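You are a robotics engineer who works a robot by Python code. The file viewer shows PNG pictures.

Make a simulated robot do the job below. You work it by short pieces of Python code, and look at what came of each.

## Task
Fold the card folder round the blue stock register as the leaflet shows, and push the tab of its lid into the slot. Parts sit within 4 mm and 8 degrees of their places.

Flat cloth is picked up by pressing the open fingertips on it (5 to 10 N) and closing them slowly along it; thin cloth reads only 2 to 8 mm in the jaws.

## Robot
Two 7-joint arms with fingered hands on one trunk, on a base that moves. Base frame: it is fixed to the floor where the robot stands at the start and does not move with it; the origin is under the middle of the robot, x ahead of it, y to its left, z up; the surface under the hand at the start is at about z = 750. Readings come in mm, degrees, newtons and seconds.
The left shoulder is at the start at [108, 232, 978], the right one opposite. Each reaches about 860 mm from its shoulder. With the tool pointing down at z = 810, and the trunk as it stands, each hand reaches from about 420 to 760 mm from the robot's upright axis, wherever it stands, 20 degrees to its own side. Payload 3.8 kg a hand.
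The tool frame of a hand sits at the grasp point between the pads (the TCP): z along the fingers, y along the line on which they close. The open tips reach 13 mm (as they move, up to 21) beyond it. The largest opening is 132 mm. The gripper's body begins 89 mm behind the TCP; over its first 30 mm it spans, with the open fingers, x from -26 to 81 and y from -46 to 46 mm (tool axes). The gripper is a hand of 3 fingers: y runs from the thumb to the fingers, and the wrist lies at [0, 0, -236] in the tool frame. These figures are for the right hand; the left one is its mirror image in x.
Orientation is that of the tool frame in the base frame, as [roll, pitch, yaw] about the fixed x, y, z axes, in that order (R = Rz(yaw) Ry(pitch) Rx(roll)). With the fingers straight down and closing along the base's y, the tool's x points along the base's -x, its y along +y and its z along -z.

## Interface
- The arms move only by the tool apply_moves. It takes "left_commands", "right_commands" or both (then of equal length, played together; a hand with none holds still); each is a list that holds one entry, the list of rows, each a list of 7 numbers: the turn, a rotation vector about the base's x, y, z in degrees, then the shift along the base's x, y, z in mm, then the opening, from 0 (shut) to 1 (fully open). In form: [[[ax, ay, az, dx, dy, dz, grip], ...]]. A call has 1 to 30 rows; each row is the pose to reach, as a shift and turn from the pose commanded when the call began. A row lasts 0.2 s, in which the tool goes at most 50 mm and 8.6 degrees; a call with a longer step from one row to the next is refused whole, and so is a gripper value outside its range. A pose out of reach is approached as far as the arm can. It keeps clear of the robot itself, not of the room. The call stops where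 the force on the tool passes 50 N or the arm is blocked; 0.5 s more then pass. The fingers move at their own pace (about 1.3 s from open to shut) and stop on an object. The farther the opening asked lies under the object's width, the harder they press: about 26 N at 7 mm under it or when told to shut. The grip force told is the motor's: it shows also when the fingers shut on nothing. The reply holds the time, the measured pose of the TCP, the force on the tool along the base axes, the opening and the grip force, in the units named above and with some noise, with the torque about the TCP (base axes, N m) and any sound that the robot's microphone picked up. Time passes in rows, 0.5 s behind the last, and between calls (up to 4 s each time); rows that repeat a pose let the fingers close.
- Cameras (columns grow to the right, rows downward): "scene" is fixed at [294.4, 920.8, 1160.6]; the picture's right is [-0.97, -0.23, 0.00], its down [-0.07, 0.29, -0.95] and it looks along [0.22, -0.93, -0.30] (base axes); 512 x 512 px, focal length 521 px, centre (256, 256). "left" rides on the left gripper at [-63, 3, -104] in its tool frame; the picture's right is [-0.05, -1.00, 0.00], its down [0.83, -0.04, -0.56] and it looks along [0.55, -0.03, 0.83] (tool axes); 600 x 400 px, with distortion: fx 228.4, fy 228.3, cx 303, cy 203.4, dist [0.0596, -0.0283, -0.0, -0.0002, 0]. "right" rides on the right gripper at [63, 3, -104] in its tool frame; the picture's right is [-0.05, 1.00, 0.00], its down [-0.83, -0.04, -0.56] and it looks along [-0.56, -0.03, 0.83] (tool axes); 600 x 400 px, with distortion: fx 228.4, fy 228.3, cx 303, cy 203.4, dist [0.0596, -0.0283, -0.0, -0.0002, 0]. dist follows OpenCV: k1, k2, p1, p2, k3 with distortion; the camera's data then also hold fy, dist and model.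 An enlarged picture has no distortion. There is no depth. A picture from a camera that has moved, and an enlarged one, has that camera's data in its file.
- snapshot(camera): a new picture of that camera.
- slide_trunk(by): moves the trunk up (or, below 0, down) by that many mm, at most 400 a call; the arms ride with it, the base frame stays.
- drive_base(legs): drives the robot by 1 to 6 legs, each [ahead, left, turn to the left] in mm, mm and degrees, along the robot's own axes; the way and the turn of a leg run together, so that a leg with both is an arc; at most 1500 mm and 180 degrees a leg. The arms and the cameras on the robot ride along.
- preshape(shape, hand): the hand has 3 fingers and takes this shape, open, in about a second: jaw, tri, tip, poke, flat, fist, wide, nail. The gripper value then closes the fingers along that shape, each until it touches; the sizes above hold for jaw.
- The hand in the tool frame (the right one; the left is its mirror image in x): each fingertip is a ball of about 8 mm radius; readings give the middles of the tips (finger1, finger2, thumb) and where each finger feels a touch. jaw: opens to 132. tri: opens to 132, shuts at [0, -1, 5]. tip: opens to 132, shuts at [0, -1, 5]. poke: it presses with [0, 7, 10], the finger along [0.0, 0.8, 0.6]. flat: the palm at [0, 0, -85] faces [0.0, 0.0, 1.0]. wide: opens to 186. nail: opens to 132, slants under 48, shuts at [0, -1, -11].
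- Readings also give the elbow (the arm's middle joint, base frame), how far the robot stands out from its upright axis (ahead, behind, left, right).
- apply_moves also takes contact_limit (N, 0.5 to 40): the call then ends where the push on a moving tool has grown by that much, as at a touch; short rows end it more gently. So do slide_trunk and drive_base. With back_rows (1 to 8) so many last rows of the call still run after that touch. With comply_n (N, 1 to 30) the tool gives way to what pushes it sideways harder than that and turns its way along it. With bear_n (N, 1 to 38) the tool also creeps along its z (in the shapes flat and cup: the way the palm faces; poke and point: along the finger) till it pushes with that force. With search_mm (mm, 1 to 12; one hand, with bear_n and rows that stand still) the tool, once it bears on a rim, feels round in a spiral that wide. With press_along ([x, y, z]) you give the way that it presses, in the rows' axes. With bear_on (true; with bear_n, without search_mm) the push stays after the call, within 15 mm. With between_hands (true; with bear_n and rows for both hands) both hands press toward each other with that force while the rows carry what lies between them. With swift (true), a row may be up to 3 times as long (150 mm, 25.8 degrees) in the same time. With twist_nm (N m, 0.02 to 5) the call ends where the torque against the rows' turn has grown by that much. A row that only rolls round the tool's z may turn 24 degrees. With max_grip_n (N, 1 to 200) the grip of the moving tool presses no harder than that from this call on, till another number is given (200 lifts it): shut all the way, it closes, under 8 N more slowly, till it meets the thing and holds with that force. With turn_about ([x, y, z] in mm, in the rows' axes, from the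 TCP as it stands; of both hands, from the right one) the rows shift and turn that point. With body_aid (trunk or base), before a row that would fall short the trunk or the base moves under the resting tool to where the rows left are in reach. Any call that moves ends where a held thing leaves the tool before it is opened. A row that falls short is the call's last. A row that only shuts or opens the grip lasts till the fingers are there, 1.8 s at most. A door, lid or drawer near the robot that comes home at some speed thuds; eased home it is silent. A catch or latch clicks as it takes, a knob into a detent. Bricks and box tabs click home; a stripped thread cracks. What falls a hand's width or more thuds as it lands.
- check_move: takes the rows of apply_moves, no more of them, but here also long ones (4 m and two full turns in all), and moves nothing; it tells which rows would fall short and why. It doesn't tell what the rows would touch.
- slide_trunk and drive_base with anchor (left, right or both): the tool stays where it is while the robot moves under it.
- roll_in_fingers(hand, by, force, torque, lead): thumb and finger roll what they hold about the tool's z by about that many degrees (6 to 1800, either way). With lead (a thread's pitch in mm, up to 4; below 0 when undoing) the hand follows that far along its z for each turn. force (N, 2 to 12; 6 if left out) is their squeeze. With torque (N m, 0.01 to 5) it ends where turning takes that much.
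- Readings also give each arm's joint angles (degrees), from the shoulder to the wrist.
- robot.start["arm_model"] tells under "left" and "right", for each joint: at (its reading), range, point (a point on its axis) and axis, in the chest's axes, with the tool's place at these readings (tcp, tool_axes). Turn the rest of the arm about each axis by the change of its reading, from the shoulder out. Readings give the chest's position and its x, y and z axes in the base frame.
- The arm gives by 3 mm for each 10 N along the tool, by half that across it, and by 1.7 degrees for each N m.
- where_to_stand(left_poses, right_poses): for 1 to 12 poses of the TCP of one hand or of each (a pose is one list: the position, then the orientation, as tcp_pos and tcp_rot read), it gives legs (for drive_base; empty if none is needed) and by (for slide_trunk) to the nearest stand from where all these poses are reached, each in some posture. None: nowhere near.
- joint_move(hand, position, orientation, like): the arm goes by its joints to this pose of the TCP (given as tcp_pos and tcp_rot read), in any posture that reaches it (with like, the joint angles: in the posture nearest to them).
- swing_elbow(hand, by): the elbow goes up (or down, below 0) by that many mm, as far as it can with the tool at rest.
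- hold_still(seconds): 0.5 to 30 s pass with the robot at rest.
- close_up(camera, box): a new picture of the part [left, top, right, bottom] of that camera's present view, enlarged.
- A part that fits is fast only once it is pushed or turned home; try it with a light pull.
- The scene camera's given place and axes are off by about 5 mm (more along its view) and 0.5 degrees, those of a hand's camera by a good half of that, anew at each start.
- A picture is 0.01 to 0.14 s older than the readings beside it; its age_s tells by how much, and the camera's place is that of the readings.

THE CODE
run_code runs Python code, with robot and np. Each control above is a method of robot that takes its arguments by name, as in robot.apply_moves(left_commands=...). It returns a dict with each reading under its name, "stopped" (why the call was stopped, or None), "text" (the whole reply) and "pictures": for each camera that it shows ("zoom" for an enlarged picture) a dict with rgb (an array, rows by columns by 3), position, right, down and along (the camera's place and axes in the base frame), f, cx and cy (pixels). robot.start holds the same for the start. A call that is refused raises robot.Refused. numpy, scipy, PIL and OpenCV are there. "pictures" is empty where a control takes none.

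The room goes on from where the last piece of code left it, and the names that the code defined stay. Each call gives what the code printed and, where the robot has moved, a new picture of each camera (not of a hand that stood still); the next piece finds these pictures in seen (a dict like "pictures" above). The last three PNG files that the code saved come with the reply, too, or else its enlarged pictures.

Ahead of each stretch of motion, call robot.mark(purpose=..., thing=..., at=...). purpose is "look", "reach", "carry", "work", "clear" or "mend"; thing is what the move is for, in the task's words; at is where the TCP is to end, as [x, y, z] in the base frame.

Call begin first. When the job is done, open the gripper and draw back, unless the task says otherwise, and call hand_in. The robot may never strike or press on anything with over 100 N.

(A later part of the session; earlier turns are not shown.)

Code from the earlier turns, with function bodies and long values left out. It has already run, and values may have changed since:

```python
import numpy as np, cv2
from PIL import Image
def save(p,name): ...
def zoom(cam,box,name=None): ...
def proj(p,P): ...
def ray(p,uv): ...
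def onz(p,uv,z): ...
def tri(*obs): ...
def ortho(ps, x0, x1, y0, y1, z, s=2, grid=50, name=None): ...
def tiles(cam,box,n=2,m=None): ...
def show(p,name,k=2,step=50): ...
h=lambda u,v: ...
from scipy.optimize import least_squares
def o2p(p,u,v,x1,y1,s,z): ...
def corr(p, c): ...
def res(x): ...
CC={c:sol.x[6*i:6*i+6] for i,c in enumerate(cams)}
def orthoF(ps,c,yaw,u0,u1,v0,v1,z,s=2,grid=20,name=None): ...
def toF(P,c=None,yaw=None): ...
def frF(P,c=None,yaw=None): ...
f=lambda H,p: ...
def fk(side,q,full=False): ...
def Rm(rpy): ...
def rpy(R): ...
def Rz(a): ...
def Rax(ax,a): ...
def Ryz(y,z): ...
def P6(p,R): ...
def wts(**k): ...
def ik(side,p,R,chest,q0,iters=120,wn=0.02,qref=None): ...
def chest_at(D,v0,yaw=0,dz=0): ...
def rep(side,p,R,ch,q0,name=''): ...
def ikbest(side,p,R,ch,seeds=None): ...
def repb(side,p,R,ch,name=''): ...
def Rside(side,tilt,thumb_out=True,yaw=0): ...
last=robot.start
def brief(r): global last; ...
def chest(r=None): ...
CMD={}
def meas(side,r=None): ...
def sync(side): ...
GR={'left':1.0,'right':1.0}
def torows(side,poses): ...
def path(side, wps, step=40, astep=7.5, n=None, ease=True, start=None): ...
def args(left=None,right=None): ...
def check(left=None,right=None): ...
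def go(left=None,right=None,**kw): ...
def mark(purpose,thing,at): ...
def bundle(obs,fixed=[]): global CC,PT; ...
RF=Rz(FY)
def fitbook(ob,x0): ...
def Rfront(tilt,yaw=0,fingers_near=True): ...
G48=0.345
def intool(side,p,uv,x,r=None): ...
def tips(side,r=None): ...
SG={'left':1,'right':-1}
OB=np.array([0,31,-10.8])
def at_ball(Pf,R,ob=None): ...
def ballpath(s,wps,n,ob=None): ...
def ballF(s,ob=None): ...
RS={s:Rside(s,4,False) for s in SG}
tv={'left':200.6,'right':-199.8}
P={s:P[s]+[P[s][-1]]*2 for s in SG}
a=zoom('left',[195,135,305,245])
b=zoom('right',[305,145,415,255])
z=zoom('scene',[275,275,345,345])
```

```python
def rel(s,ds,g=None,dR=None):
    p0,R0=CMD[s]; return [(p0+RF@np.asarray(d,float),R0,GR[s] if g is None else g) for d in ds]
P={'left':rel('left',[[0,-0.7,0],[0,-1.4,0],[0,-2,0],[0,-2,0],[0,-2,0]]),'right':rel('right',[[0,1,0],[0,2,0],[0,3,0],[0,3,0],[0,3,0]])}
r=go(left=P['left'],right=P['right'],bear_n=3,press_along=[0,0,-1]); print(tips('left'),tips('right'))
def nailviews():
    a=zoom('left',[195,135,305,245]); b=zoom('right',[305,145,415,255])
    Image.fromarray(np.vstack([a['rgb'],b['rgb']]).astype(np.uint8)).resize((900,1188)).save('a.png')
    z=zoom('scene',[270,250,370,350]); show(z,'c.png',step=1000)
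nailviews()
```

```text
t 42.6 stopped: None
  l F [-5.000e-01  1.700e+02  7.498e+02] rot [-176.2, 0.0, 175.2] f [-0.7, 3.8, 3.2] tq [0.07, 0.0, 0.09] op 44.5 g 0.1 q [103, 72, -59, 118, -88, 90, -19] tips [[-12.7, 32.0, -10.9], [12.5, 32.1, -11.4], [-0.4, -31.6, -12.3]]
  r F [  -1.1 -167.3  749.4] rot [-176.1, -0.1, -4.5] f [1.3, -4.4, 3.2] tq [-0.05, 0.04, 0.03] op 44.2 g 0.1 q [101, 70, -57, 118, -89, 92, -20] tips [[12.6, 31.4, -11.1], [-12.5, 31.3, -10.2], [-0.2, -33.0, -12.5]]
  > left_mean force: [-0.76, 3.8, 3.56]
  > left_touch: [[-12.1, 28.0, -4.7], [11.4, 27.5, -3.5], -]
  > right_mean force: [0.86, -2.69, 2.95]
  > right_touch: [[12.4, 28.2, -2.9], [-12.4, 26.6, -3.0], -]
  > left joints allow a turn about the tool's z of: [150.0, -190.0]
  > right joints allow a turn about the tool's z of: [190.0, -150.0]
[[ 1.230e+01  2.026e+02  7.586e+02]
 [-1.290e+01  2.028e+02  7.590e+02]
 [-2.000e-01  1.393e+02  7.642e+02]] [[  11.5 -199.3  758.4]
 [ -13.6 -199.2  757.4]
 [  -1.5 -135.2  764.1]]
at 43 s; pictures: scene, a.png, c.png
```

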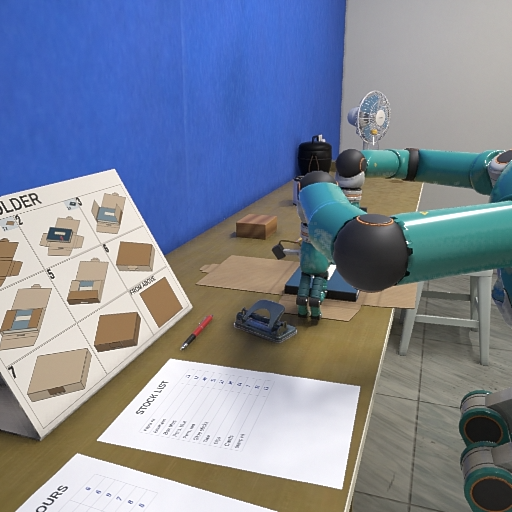

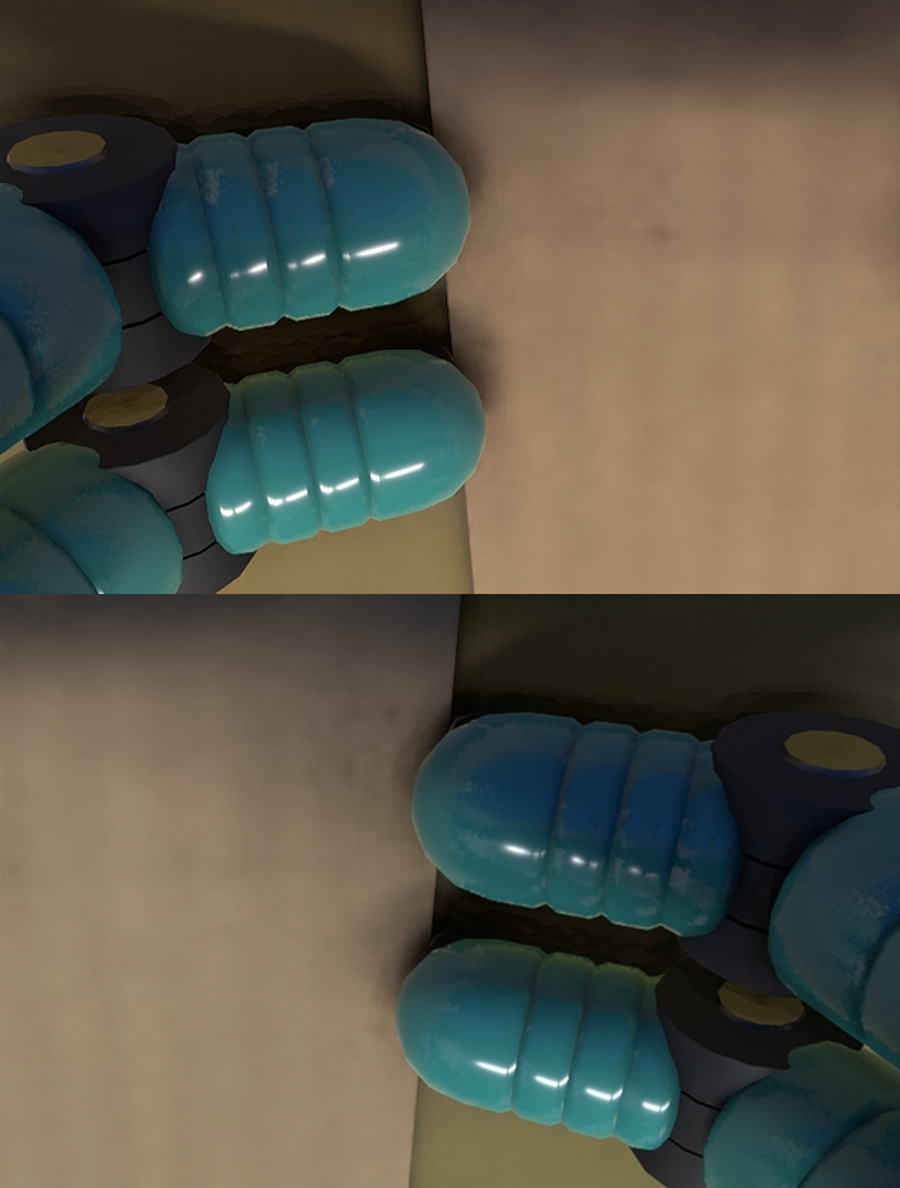

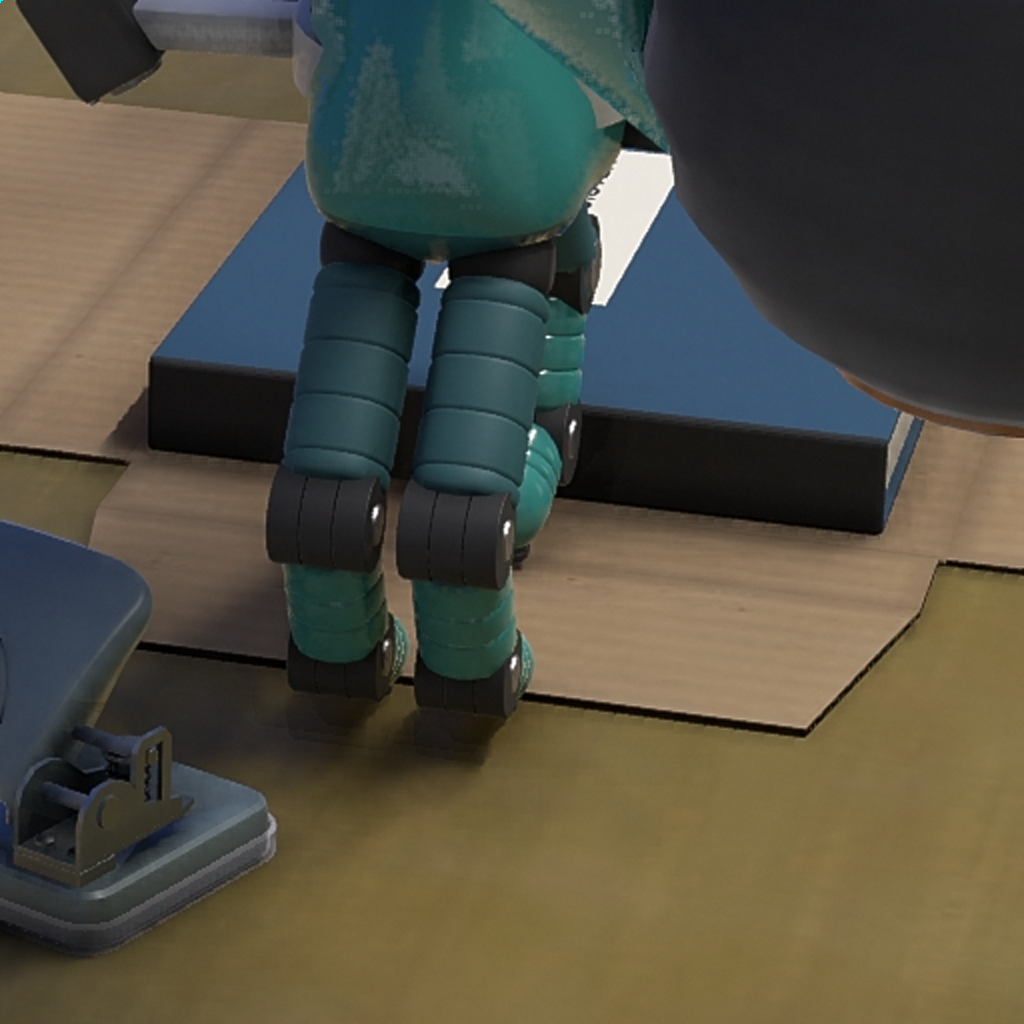

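```python
prof=[(0.7,0.3),(1.0,1.5),(1.2,3.5),(1.5,6),(1.9,9),(2.5,13)]
P={s:rel(s,[[0,-SG[s]*a,b] for a,b in prof]) for s in SG}
mark('work','side flaps of the card folder',P['right'][-1][0])
r=go(left=P['left'],right=P['right']); print(tips('left'),tips('right'))
nailviews()
```

```text
t 44.3 stopped: None
  l F [-4.000e-01  1.671e+02  7.608e+02] rot [-176.4, 0.0, 175.3] f [1.0, 7.3, 0.8] tq [0.02, -0.05, -0.02] op 44.0 g 0.0 q [104, 72, -59, 118, -86, 92, -19] tips [[-12.7, 32.0, -10.9], [12.6, 31.2, -11.4], [-0.4, -31.6, -12.3]]
  r F [ 1.000e-01 -1.679e+02  7.608e+02] rot [-176.2, 0.0, -4.8] f [-0.9, -6.5, -0.4] tq [-0.03, 0.02, -0.04] op 45.0 g 0.0 q [102, 70, -56, 117, -88, 94, -20] tips [[12.2, 31.8, -10.4], [-13.2, 31.9, -10.6], [-0.2, -33.0, -12.5]]
  > left_touch: [[-11.7, 27.7, -2.9], [11.0, 27.8, -3.4], -]
  > right_touch: [[10.7, 27.8, -2.0], [-12.8, 28.3, -1.9], -]
  > left joints allow a turn about the tool's z of: [150.0, -190.0]
  > right joints allow a turn about the tool's z of: [190.0, -150.0]
[[ 12.4 199.7 769.7]
 [-12.9 198.9 770.2]
 [  0.  136.3 775.1]] [[  12.2 -200.3  769.1]
 [ -13.2 -200.4  769.3]
 [  -0.  -135.8  775.5]]
at 44 s; pictures: scene, right, left, a.png, c.png
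```

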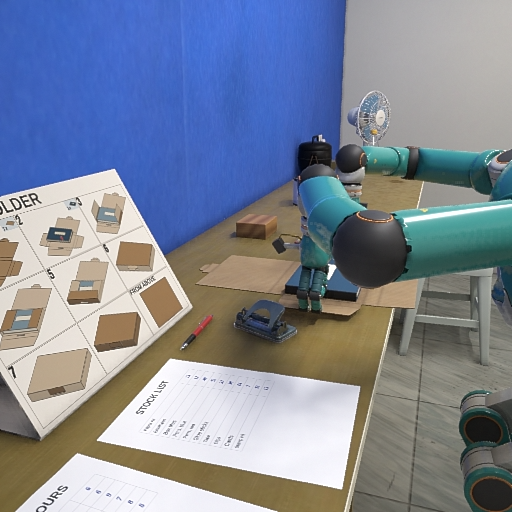

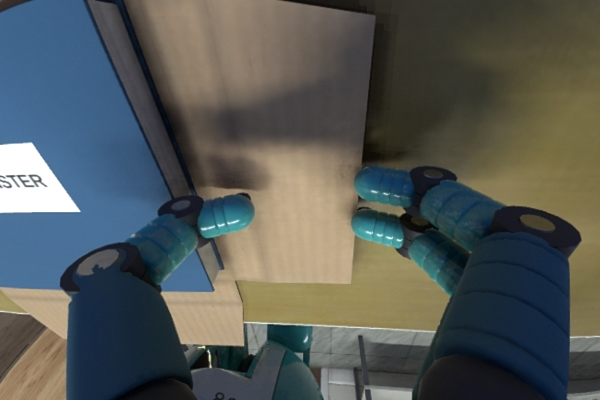

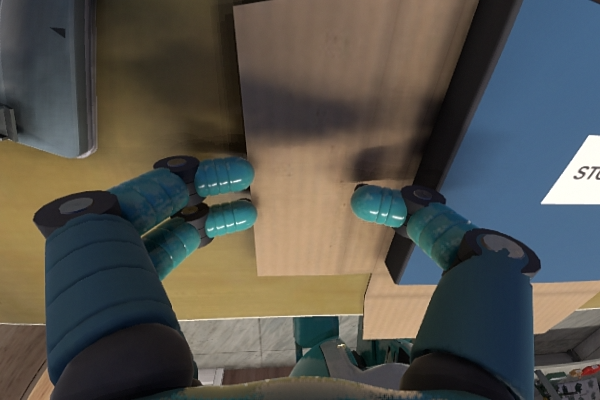

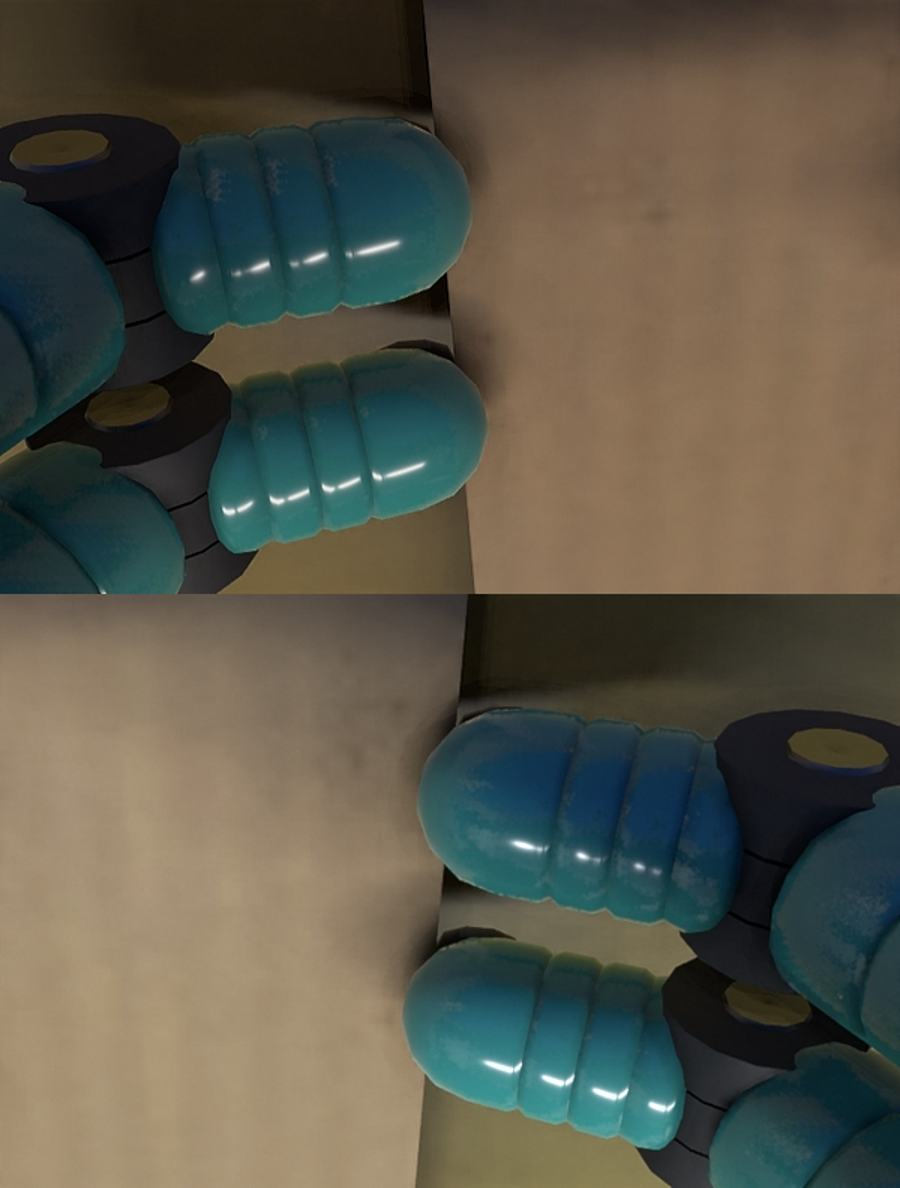

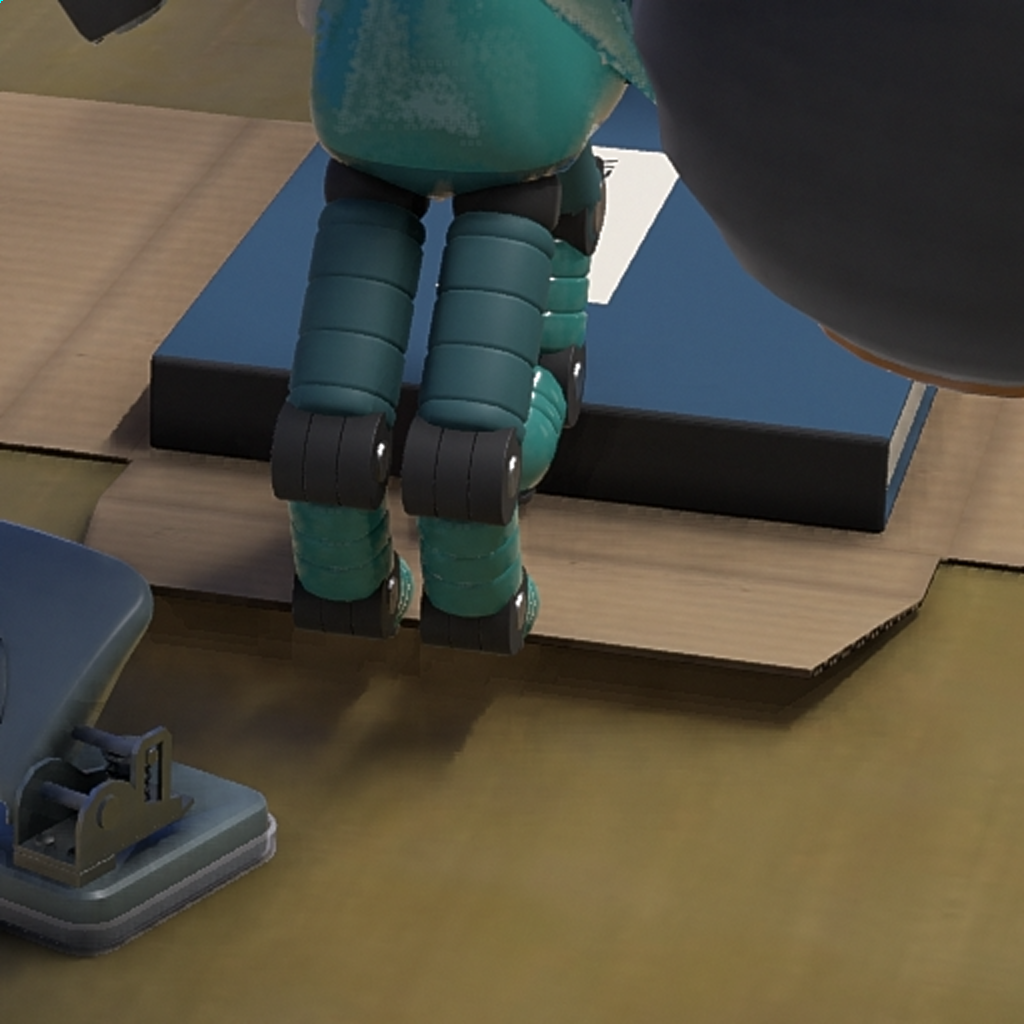

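```python
def arcinc(psis,rs,psi0,r0):
    return [(r0*np.cos(np.radians(psi0))-r*np.cos(np.radians(a)), r*np.sin(np.radians(a))-r0*np.sin(np.radians(psi0))) for a,r in zip(psis,rs)]
psis=[11,16,22,28,34,40,46,50,50,50]; rs=np.r_[np.linspace(82.6,82,8),82,82]
prof=arcinc(psis,rs,8,82.6)
P={s:rel(s,[[0,-SG[s]*a,b] for a,b in prof[:8]]) for s in SG}
mark('work','side flaps of the card folder',P['right'][-1][0])
r=go(left=P['left'],right=P['right']); print(tips('left'),tips('right'))
z=zoom('scene',[270,235,380,345]); show(z,'c.png',step=1000)
```

```text
t 46.3 stopped: None
  l F [  2.  135.1 813.9] rot [-176.1, -0.1, 175.1] f [-0.1, -0.2, -0.7] tq [-0.03, 0.0, -0.02] op 43.1 g 0.1 q [111, 67, -56, 115, -82, 98, -15] tips [[-12.9, 30.6, -10.7], [11.9, 30.2, -10.5], [-0.4, -31.6, -12.3]]
  r F [ 7.000e-01 -1.337e+02  8.131e+02] rot [-176.0, -0.1, -4.6] f [0.5, -0.5, 0.3] tq [0.0, 0.0, -0.01] op 43.6 g 0.0 q [110, 65, -54, 114, -83, 99, -15] tips [[12.1, 30.8, -11.2], [-11.4, 30.4, -11.3], [-0.2, -33.0, -12.5]]
  > left joints allow a turn about the tool's z of: [150.0, -190.0]
  > right joints allow a turn about the tool's z of: [190.0, -150.0]
[[ 15.  166.3 822.5]
 [ -9.8 166.  822.3]
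 [  2.3 104.4 828.3]] [[ 1.290e+01 -1.652e+02  8.221e+02]
 [-1.060e+01 -1.649e+02  8.222e+02]
 [ 5.000e-01 -1.017e+02  8.279e+02]]
at 46 s; pictures: scene, right, left, c.png
```

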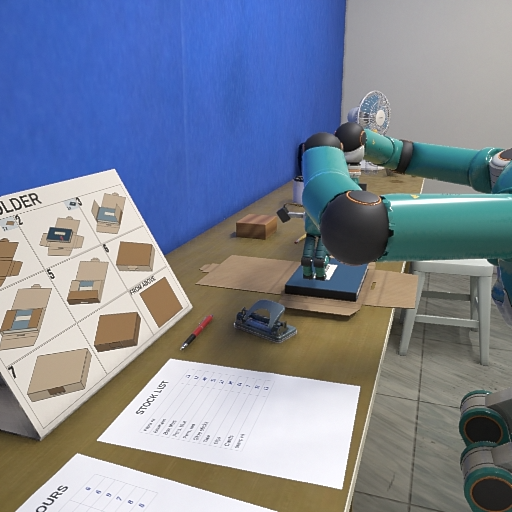

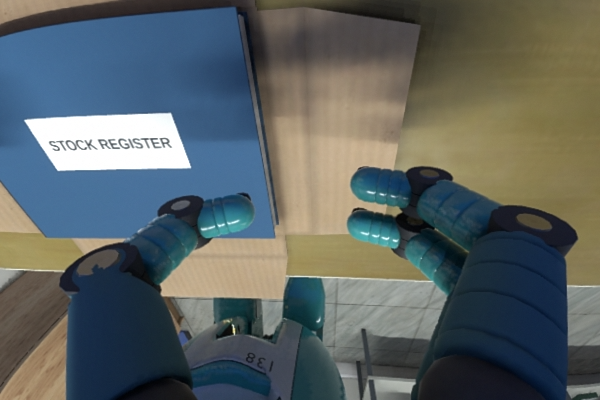

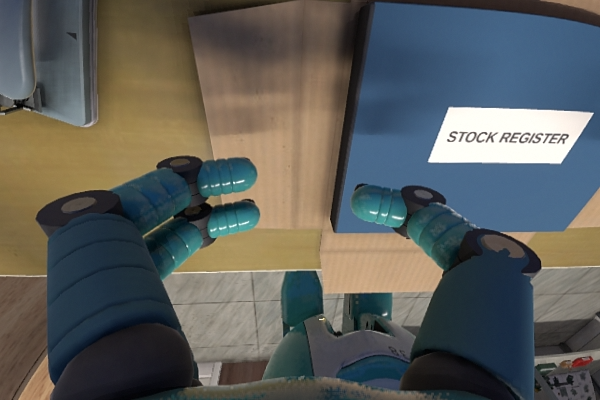

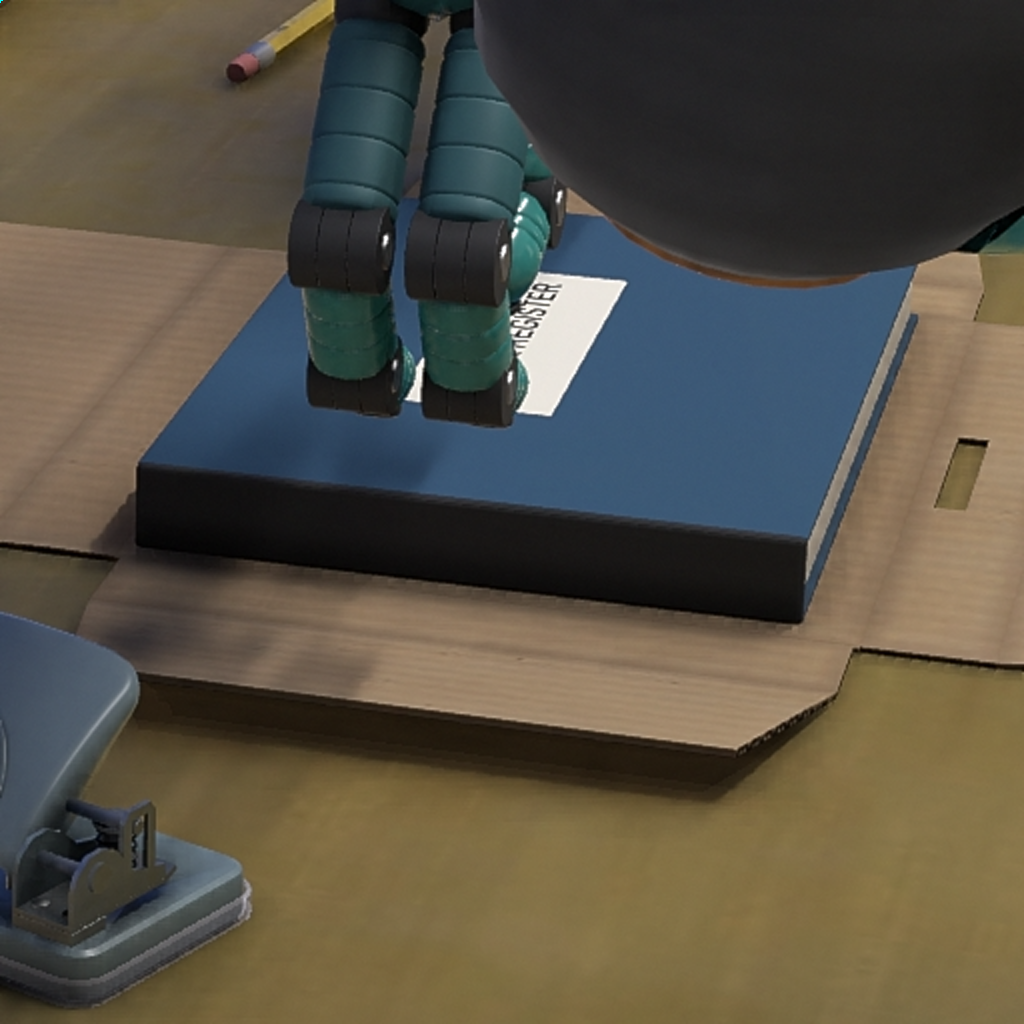

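```python
zs=z; R6=last
zl=zoom('left',[150,0,450,280]); zr=zoom('right',[150,0,450,280]); show(zl,'a.png'); show(zr,'b.png')
def onplane(p,uv,axis,val):
    o,d=ray(p,uv); o=toF(o); d=RF.T@d; return (o+d*(val-o[axis])/d[axis]).round(1)
sc=corr(zs,CC['scene'])
print(onplane(sc,h(736,750),1,196),onplane(sc,h(836,692),1,137),onplane(sc,h(852,648),1,111.5))
```

```text
[-68.3 196.  763.2] [-80.3 137.  752.7] [-80.2 111.5 752.3]
at 46 s; pictures: a.png, b.png
```

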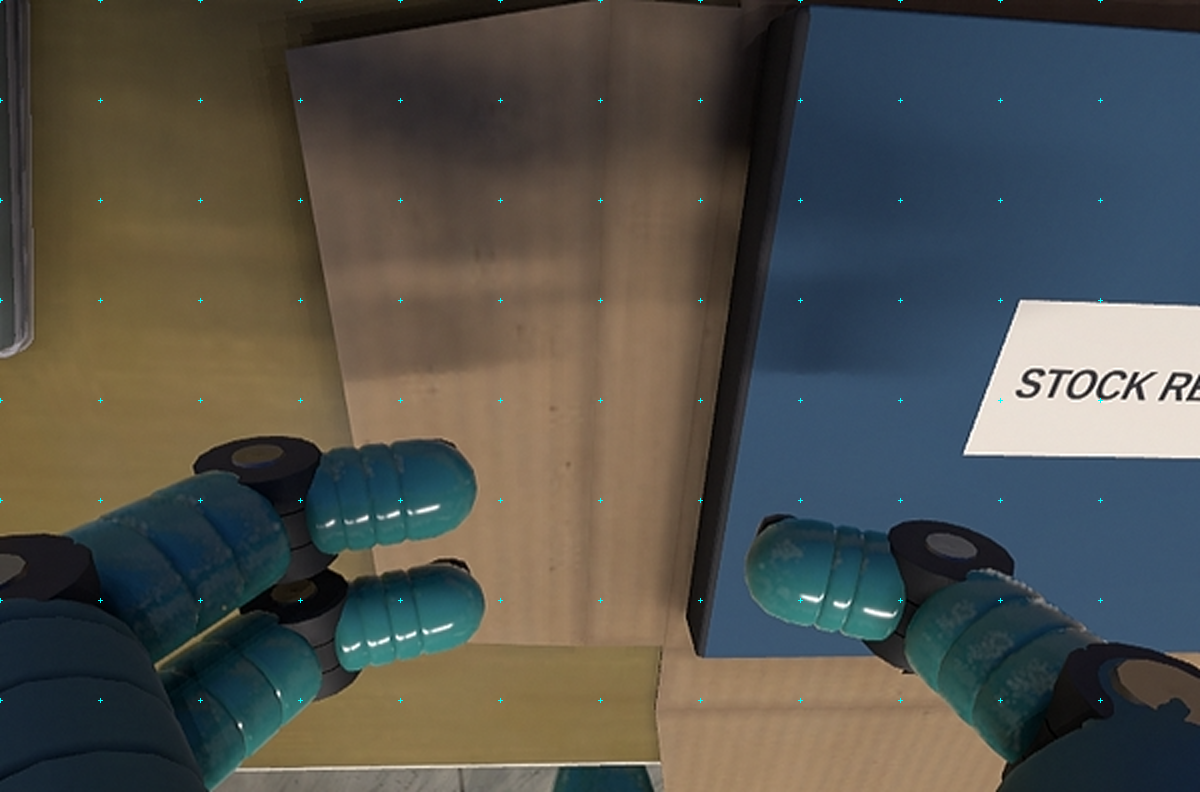

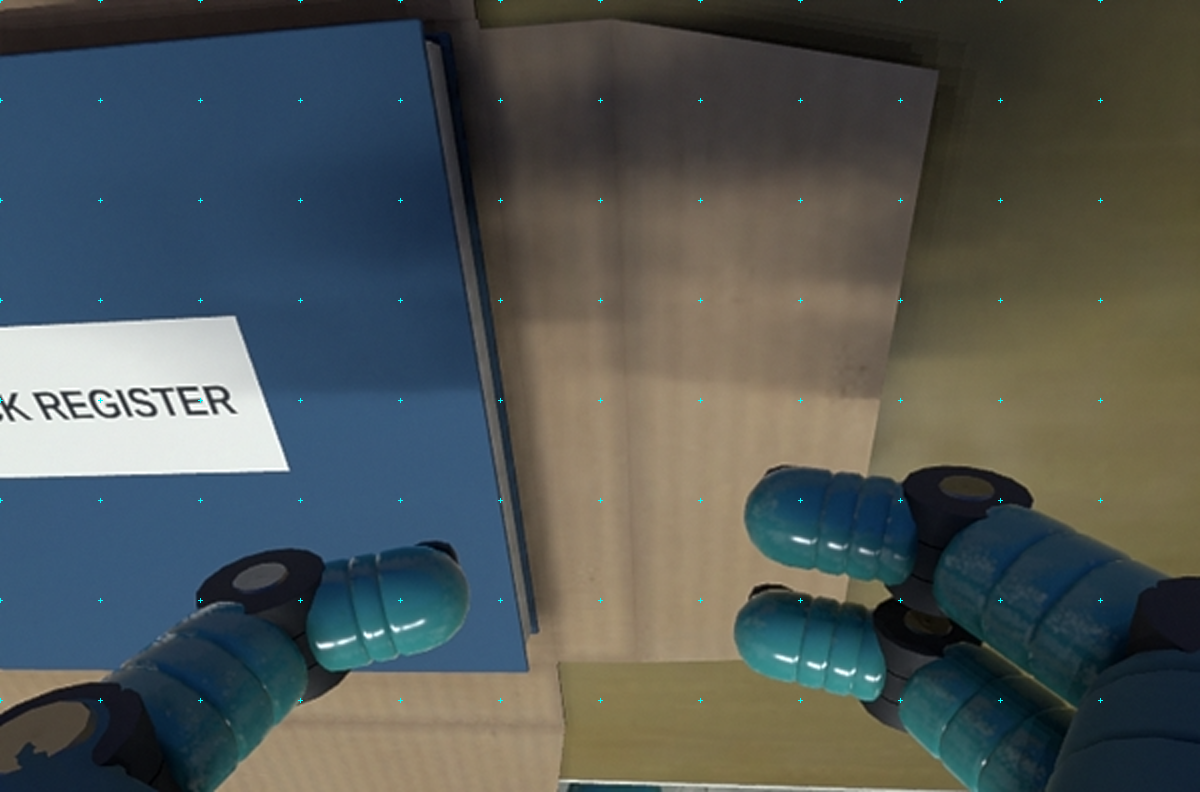

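```python
ZC=750.3
def sideP(sg,u,s,al,be,dv=0):
    # point at distance s beyond the inner crease
    a=np.radians(al); b=np.radians(al+be); w=min(s,25.7); f=max(0,s-25.7)
    return np.array([u,sg*(110.2+w*np.cos(a)+f*np.cos(b))+dv,ZC+w*np.sin(a)+f*np.sin(b)])
def fitside(side,p,pts,x0=(2,10)):
    sg=SG[side]; q=corr(p,CC[side])
    def res(x):
        r=[]
        for (u,s),uv in pts:
            if u is None:
                A=proj(q,frF(sideP(sg,-60,s,x[0],x[1])+[x[2],x[3],x[4]])); B=proj(q,frF(sideP(sg,60,s,x[0],x[1])+[x[2],x[3],x[4]])); d=(B-A)/np.linalg.norm(B-A); e=np.array(h(*uv))-A; r.append(d[0]*e[1]-d[1]*e[0])
            else: r+=list(proj(q,frF(sideP(sg,u,s,x[0],x[1])+[x[2],x[3],x[4]]))-np.array(h(*uv)))
        return np.r_[r,x[2:]/2]
    s=least_squares(res,list(x0)+[0,0,0]); print(side,s.x.round(1),np.abs(s.fun).max().round(1),'edge',sideP(sg,0,85.7,*s.x[:2]).round(1)); return s.x
fitside('left',zl,[((68.7,85.7),(286,50)),((-81,0),(661,647)),((-81,25.7),(586,646)),((None,85.7),(353,443)),((None,85.7),(375,570))])
fitside('right',zr,[((68.7,85.7),(937,70)),((81,25.7),(613,19)),((81,0),(481,28)),((-81,0),(559,662)),((None,85.7),(869,468)),((None,85.7),(847,598))])
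```

```text
left [-0.7  9.4  0.1 -0.1  1.4] 0.9 edge [  0.  195.2 759. ]
right [-4.  18.1 -0.5 -0.3  1.9] 0.9 edge [   0.  -194.   763.2]
at 46 s; pictures: none, as the robot has not moved
```

```python
sync('left'); sync('right')
RS={s:Rside(s,10,False) for s in SG}; UU={'left':14,'right':-14}
P={s:ballpath(s,[([UU[s]*0.7,SG[s]*200,795],RS[s],G48),([UU[s],SG[s]*209,772],RS[s],G48),([UU[s],SG[s]*206.5,758.2],RS[s],G48)],6) for s in SG}
mark('mend','side flaps of the card folder',P['right'][-1][0])
r=go(left=P['left'],right=P['right']); print(tips('left'),tips('right'))
z=zoom('scene',[270,235,380,345]); show(z,'c.png',step=1000)
```

```text
t 48.0 stopped: None
  l F [ 13.4 176.6 751.5] rot [-170.2, 0.4, 175.6] f [0.7, -0.1, 4.1] tq [0.09, -0.03, -0.03] op 43.3 g 0.0 q [98, 76, -55, 116, -86, 86, -25] tips [[-12.9, 30.6, -10.7], [11.9, 30.2, -10.5], [-0.4, -31.6, -12.3]]
  r F [ -15.3 -175.   752.6] rot [-170.2, 0.1, -4.6] f [0.1, -0.9, 1.4] tq [-0.02, -0.03, 0.01] op 43.9 g 0.0 q [95, 76, -51, 121, -86, 87, -23] tips [[12.1, 30.8, -11.2], [-11.4, 30.4, -11.3], [-0.2, -33.0, -12.5]]
  > left_touch: [[-10.6, 31.2, -4.1], [12.2, 30.2, -4.3], -]
  > right_touch: [[12.5, 32.3, -2.7], [-12.9, 32.4, -3.3], -]
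  > left joints allow a turn about the tool's z of: [140.0, -190.0]
  > right joints allow a turn about the tool's z of: [190.0, -150.0]
[[ 26.1 208.7 756.9]
 [  1.3 208.1 756.6]
 [ 13.8 147.6 769. ]] [[  -3.1 -207.2  758.4]
 [ -26.6 -206.9  758.6]
 [ -15.5 -144.6  770.5]]
at 48 s; pictures: scene, right, left, c.png
```

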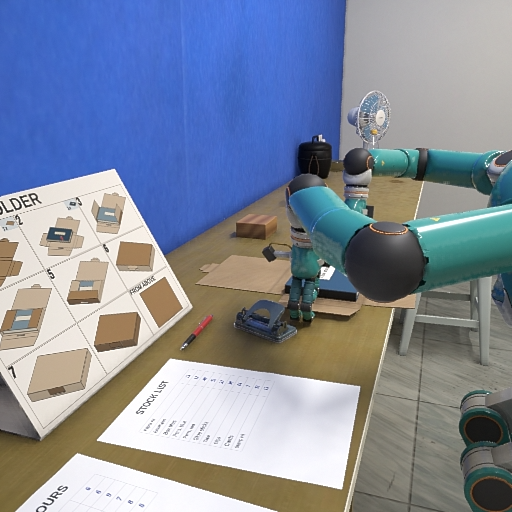

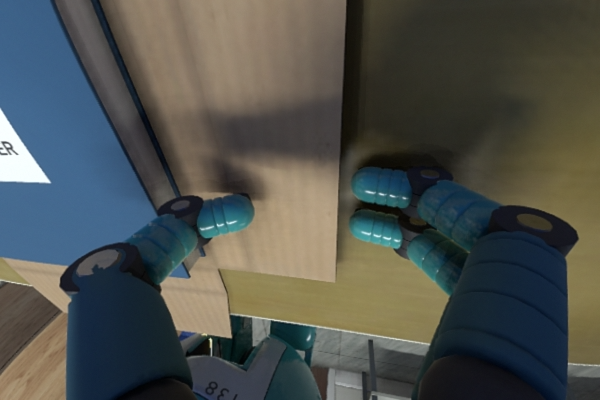

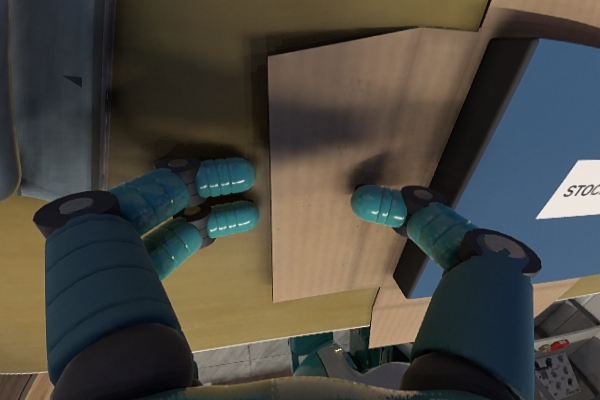

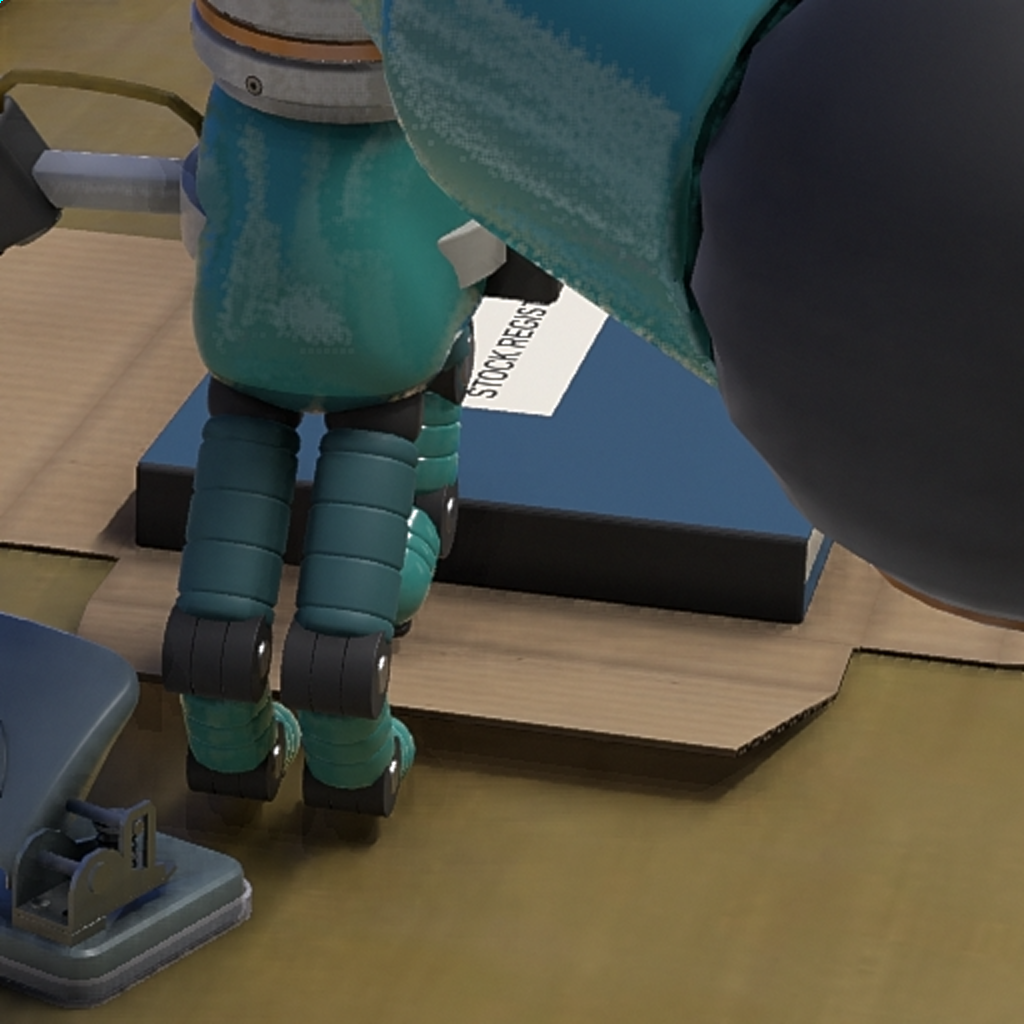

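```python
zl=zoom('left',[200,20,500,320]); zr=zoom('right',[130,0,430,300]); show(zl,'a.png'); show(zr,'b.png')
for z in (759,761,763,765):
    print(z,[toF(onz(corr(seen['left'],CC['left']),uv,z)).round(1) for uv in [(267.5,56),(273,302)]],[toF(onz(corr(seen['right'],CC['right']),uv,z)).round(1) for uv in [(346.5,5),(335.5,281)]])
print({s:ballF(s).round(1) for s in SG})
```

```text
759 [array([ 69.4, 196.2, 759. ]), array([-70.8, 196.4, 759. ])] [array([  57.3, -195.7,  759. ]), array([ -70.4, -195.7,  759. ])]
761 [array([ 69.4, 196.3, 761. ]), array([-67.8, 196.4, 761. ])] [array([  57.1, -195.8,  761. ]), array([ -67.8, -195.8,  761. ])]
763 [array([ 69.5, 196.3, 763. ]), array([-64.8, 196.5, 763. ])] [array([  56.9, -195.8,  763. ]), array([ -65.2, -195.8,  763. ])]
765 [array([ 69.5, 196.4, 765. ]), array([-61.8, 196.6, 765. ])] [array([  56.7, -195.9,  765. ]), array([ -62.6, -195.9,  765. ])]
{'left': array([ 14. , 206.5, 758.2]), 'right': array([ -14. , -206.5,  758.2])}
at 48 s; pictures: a.png, b.png
```

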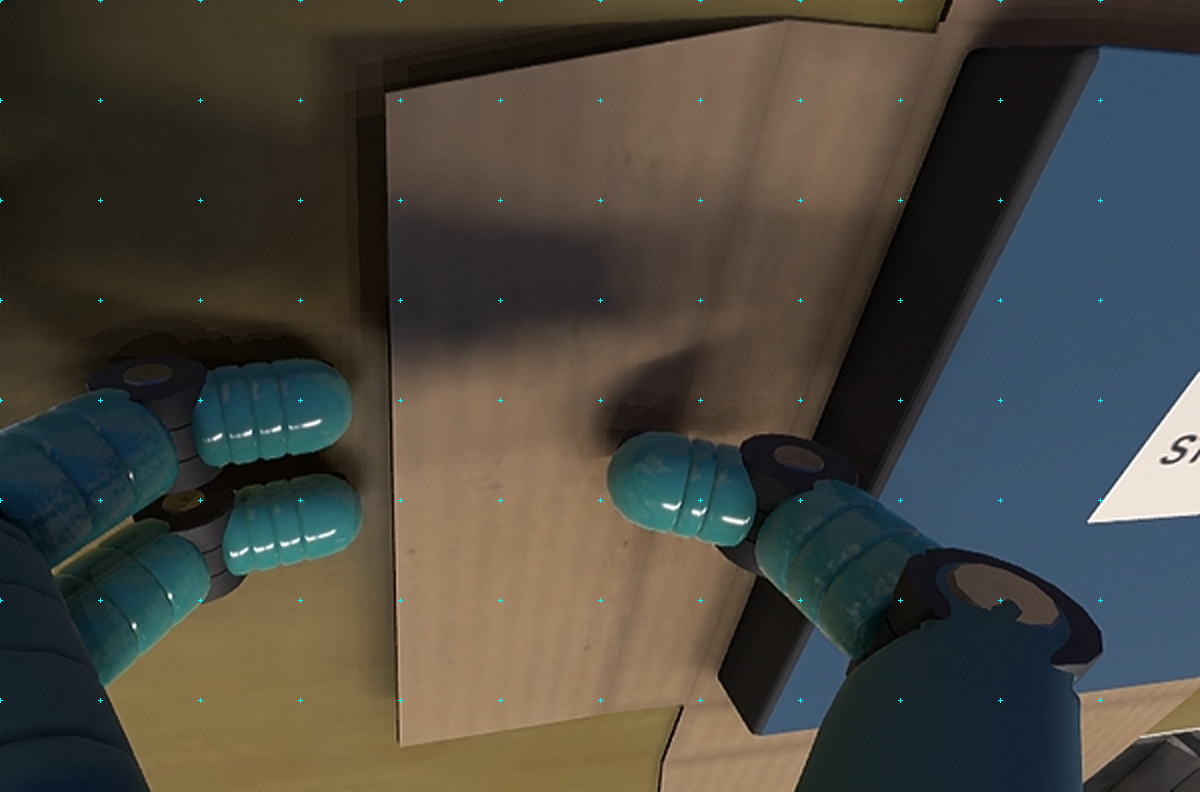

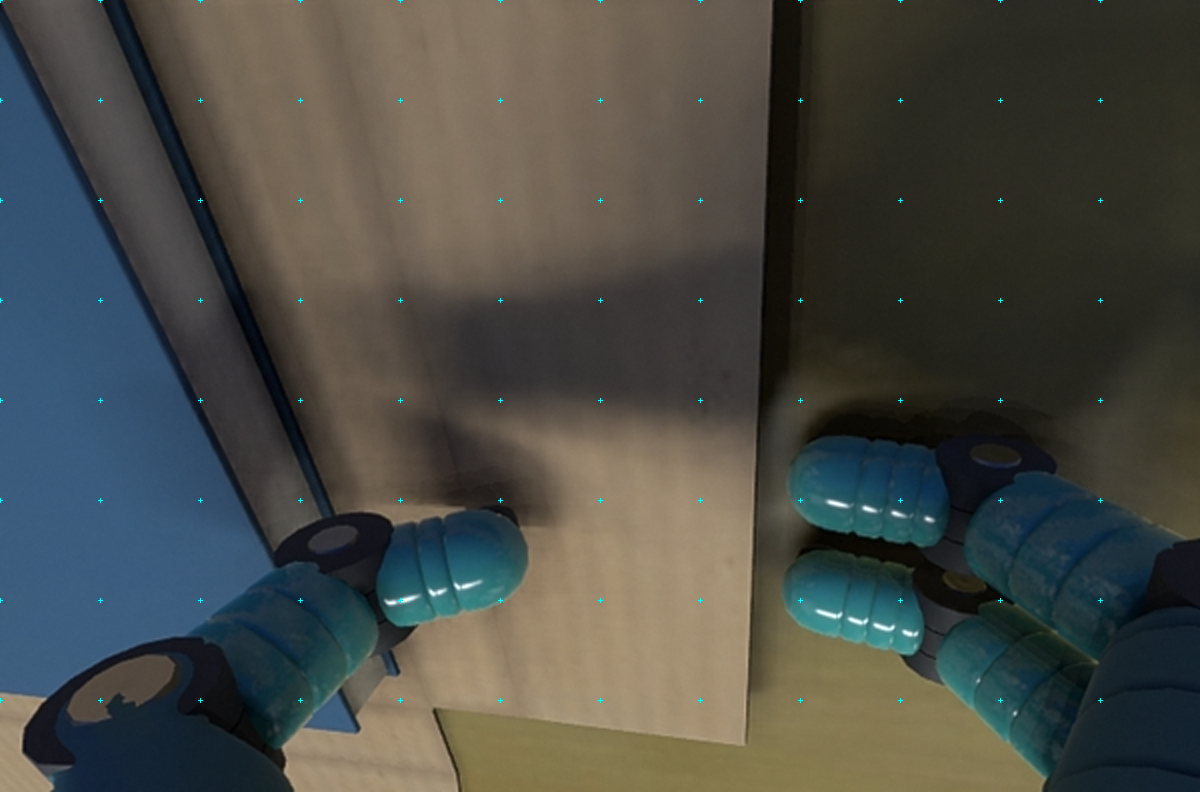

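```python
def ballc(al,be,s,W=25.7,off=9.5):
    a=np.radians(al); t=np.radians(al+be)
    return np.array([W*np.cos(a)+s*np.cos(t)+off*np.sin(t), W*np.sin(a)+s*np.sin(t)-off*np.cos(t)])
def edgec(al,be,pre=1.5,W=25.7,L=60):
    e=ballc(al,be,L,W,0); e=e*(1-pre/np.linalg.norm(e)); return e+[8.5,-3.2]
prof=[np.array([94,7.6]),np.array([91.5,7.6]),edgec(2,12,2),edgec(7,14,2),edgec(13,17),edgec(20,20),edgec(28,24),ballc(37,28,58.5),ballc(46,32,55),ballc(55,36,52),ballc(65,39,49),ballc(75,42,46),ballc(84,45,44),ballc(91,47,43)]
print(np.array(prof).round(1))
tl=np.linspace(10,18,len(prof)); dv={'left':-0.8,'right':0.0}
P={s:[(at_ball([UU[s],SG[s]*(110.2+c[0])+dv[s],ZC+c[1]],Rside(s,t,False)),Rside(s,t,False),G48) for c,t in zip(prof,tl)] for s in SG}
c=check(left=P['left'],right=P['right'])
if 'every row' in c['text']:
    mark('work','side walls of the card folder',P['right'][-1][0])
    r=go(left=P['left'],right=P['right']); print(tips('left'),tips('right'))
    z=zoom('scene',[270,215,390,335]); show(z,'c.png',step=1000)
```

```text
[[ 94.    7.6]
 [ 91.5   7.6]
 [ 90.4  11.9]
 [ 88.1  20.9]
 [ 84.1  31.9]
 [ 77.4  43.3]
 [ 67.1  55.1]
 [ 53.9  64.5]
 [ 38.6  70.3]
 [ 23.3  73.2]
 [  8.2  73.1]
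 [ -5.8  70.1]
 [-17.6  65.7]
 [-26.   61.5]]
CHECK every row is in reach
left fingertips at the last pose, as now bent (base frame): [[425.0, -88.0, 811.0], [401.0, -87.0, 811.0], [408.0, -145.0, 831.0]]
right fingertips at the last pose, as now bent (base frame): [[384.0, -254.0, 812.0], [360.0, -252.0, 812.0], [377.0, -194.0, 832.0]]
t 51.3 stopped: None
  l F [ 13.1  51.7 809.6] rot [-162.1, 0.2, 175.4] f [0.1, 1.8, 0.3] tq [0.05, -0.01, 0.0] op 43.7 g 0.0 q [109, 60, -55, 112, -83, 86, -13] tips [[-12.4, 29.9, -10.9], [12.7, 31.2, -11.1], [0.6, -31.7, -11.4]]
  r F [-15.4 -53.6 812.2] rot [-162.0, 0.2, -4.7] f [0.8, -1.3, 0.7] tq [-0.03, 0.0, 0.01] op 43.4 g 0.0 q [108, 60, -52, 117, -83, 88, -9] tips [[11.8, 29.9, -10.1], [-12.3, 31.1, -10.3], [-0.2, -33.0, -12.5]]
  > left_touch: [[-10.5, 26.8, -3.3], [12.8, 26.9, -2.8], -]
  > right_touch: [-, [-9.1, 26.4, -1.9], -]
  > left joints allow a turn about the tool's z of: [160.0, -180.0]
  > right joints allow a turn about the tool's z of: [180.0, -160.0]
[[2.540e+01 8.350e+01 8.108e+02]
 [3.000e-01 8.480e+01 8.105e+02]
 [1.240e+01 2.500e+01 8.302e+02]] [[ -3.7 -85.1 812.5]
 [-27.8 -86.3 812.4]
 [-15.6 -26.1 834.3]]
at 51 s; pictures: scene, right, left, c.png
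```

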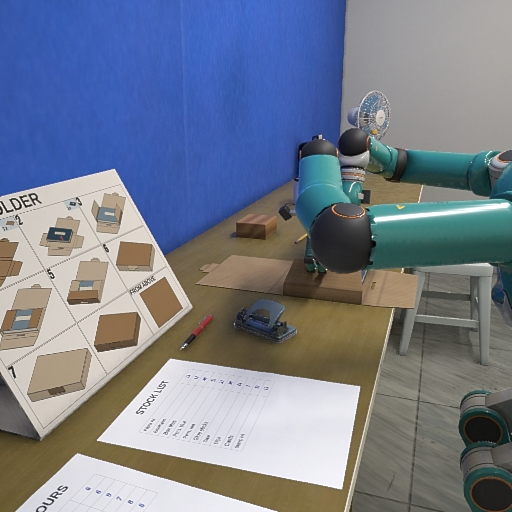

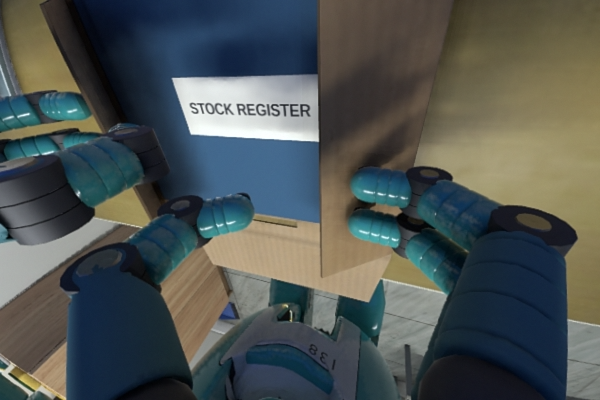

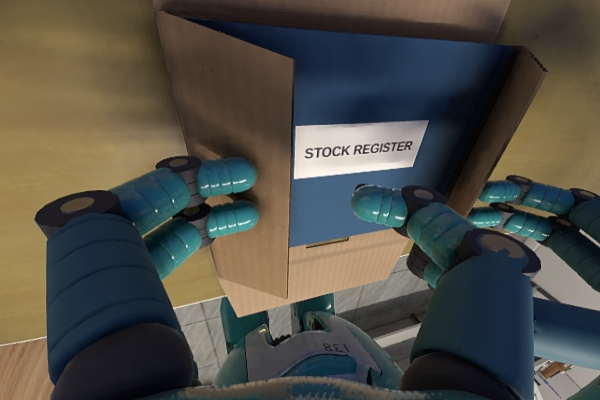

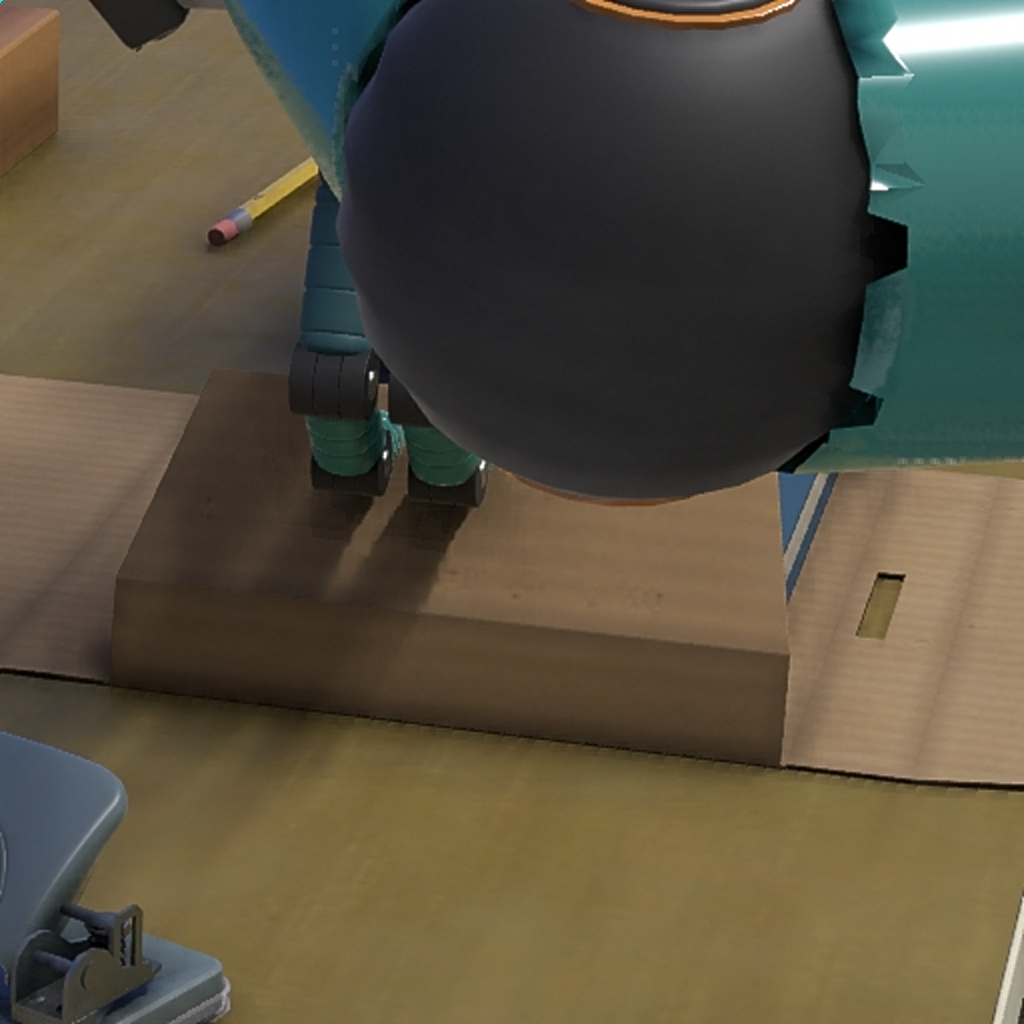

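```python
zl=zoom('left',[130,0,330,130]); zl2=zoom('left',[430,0,580,110]); show(zl,'a.png'); show(zl2,'b.png')
zr=zoom('right',[280,160,440,300]); show(zr,'c.png')
```

```text
at 51 s; pictures: a.png, b.png, c.png
```

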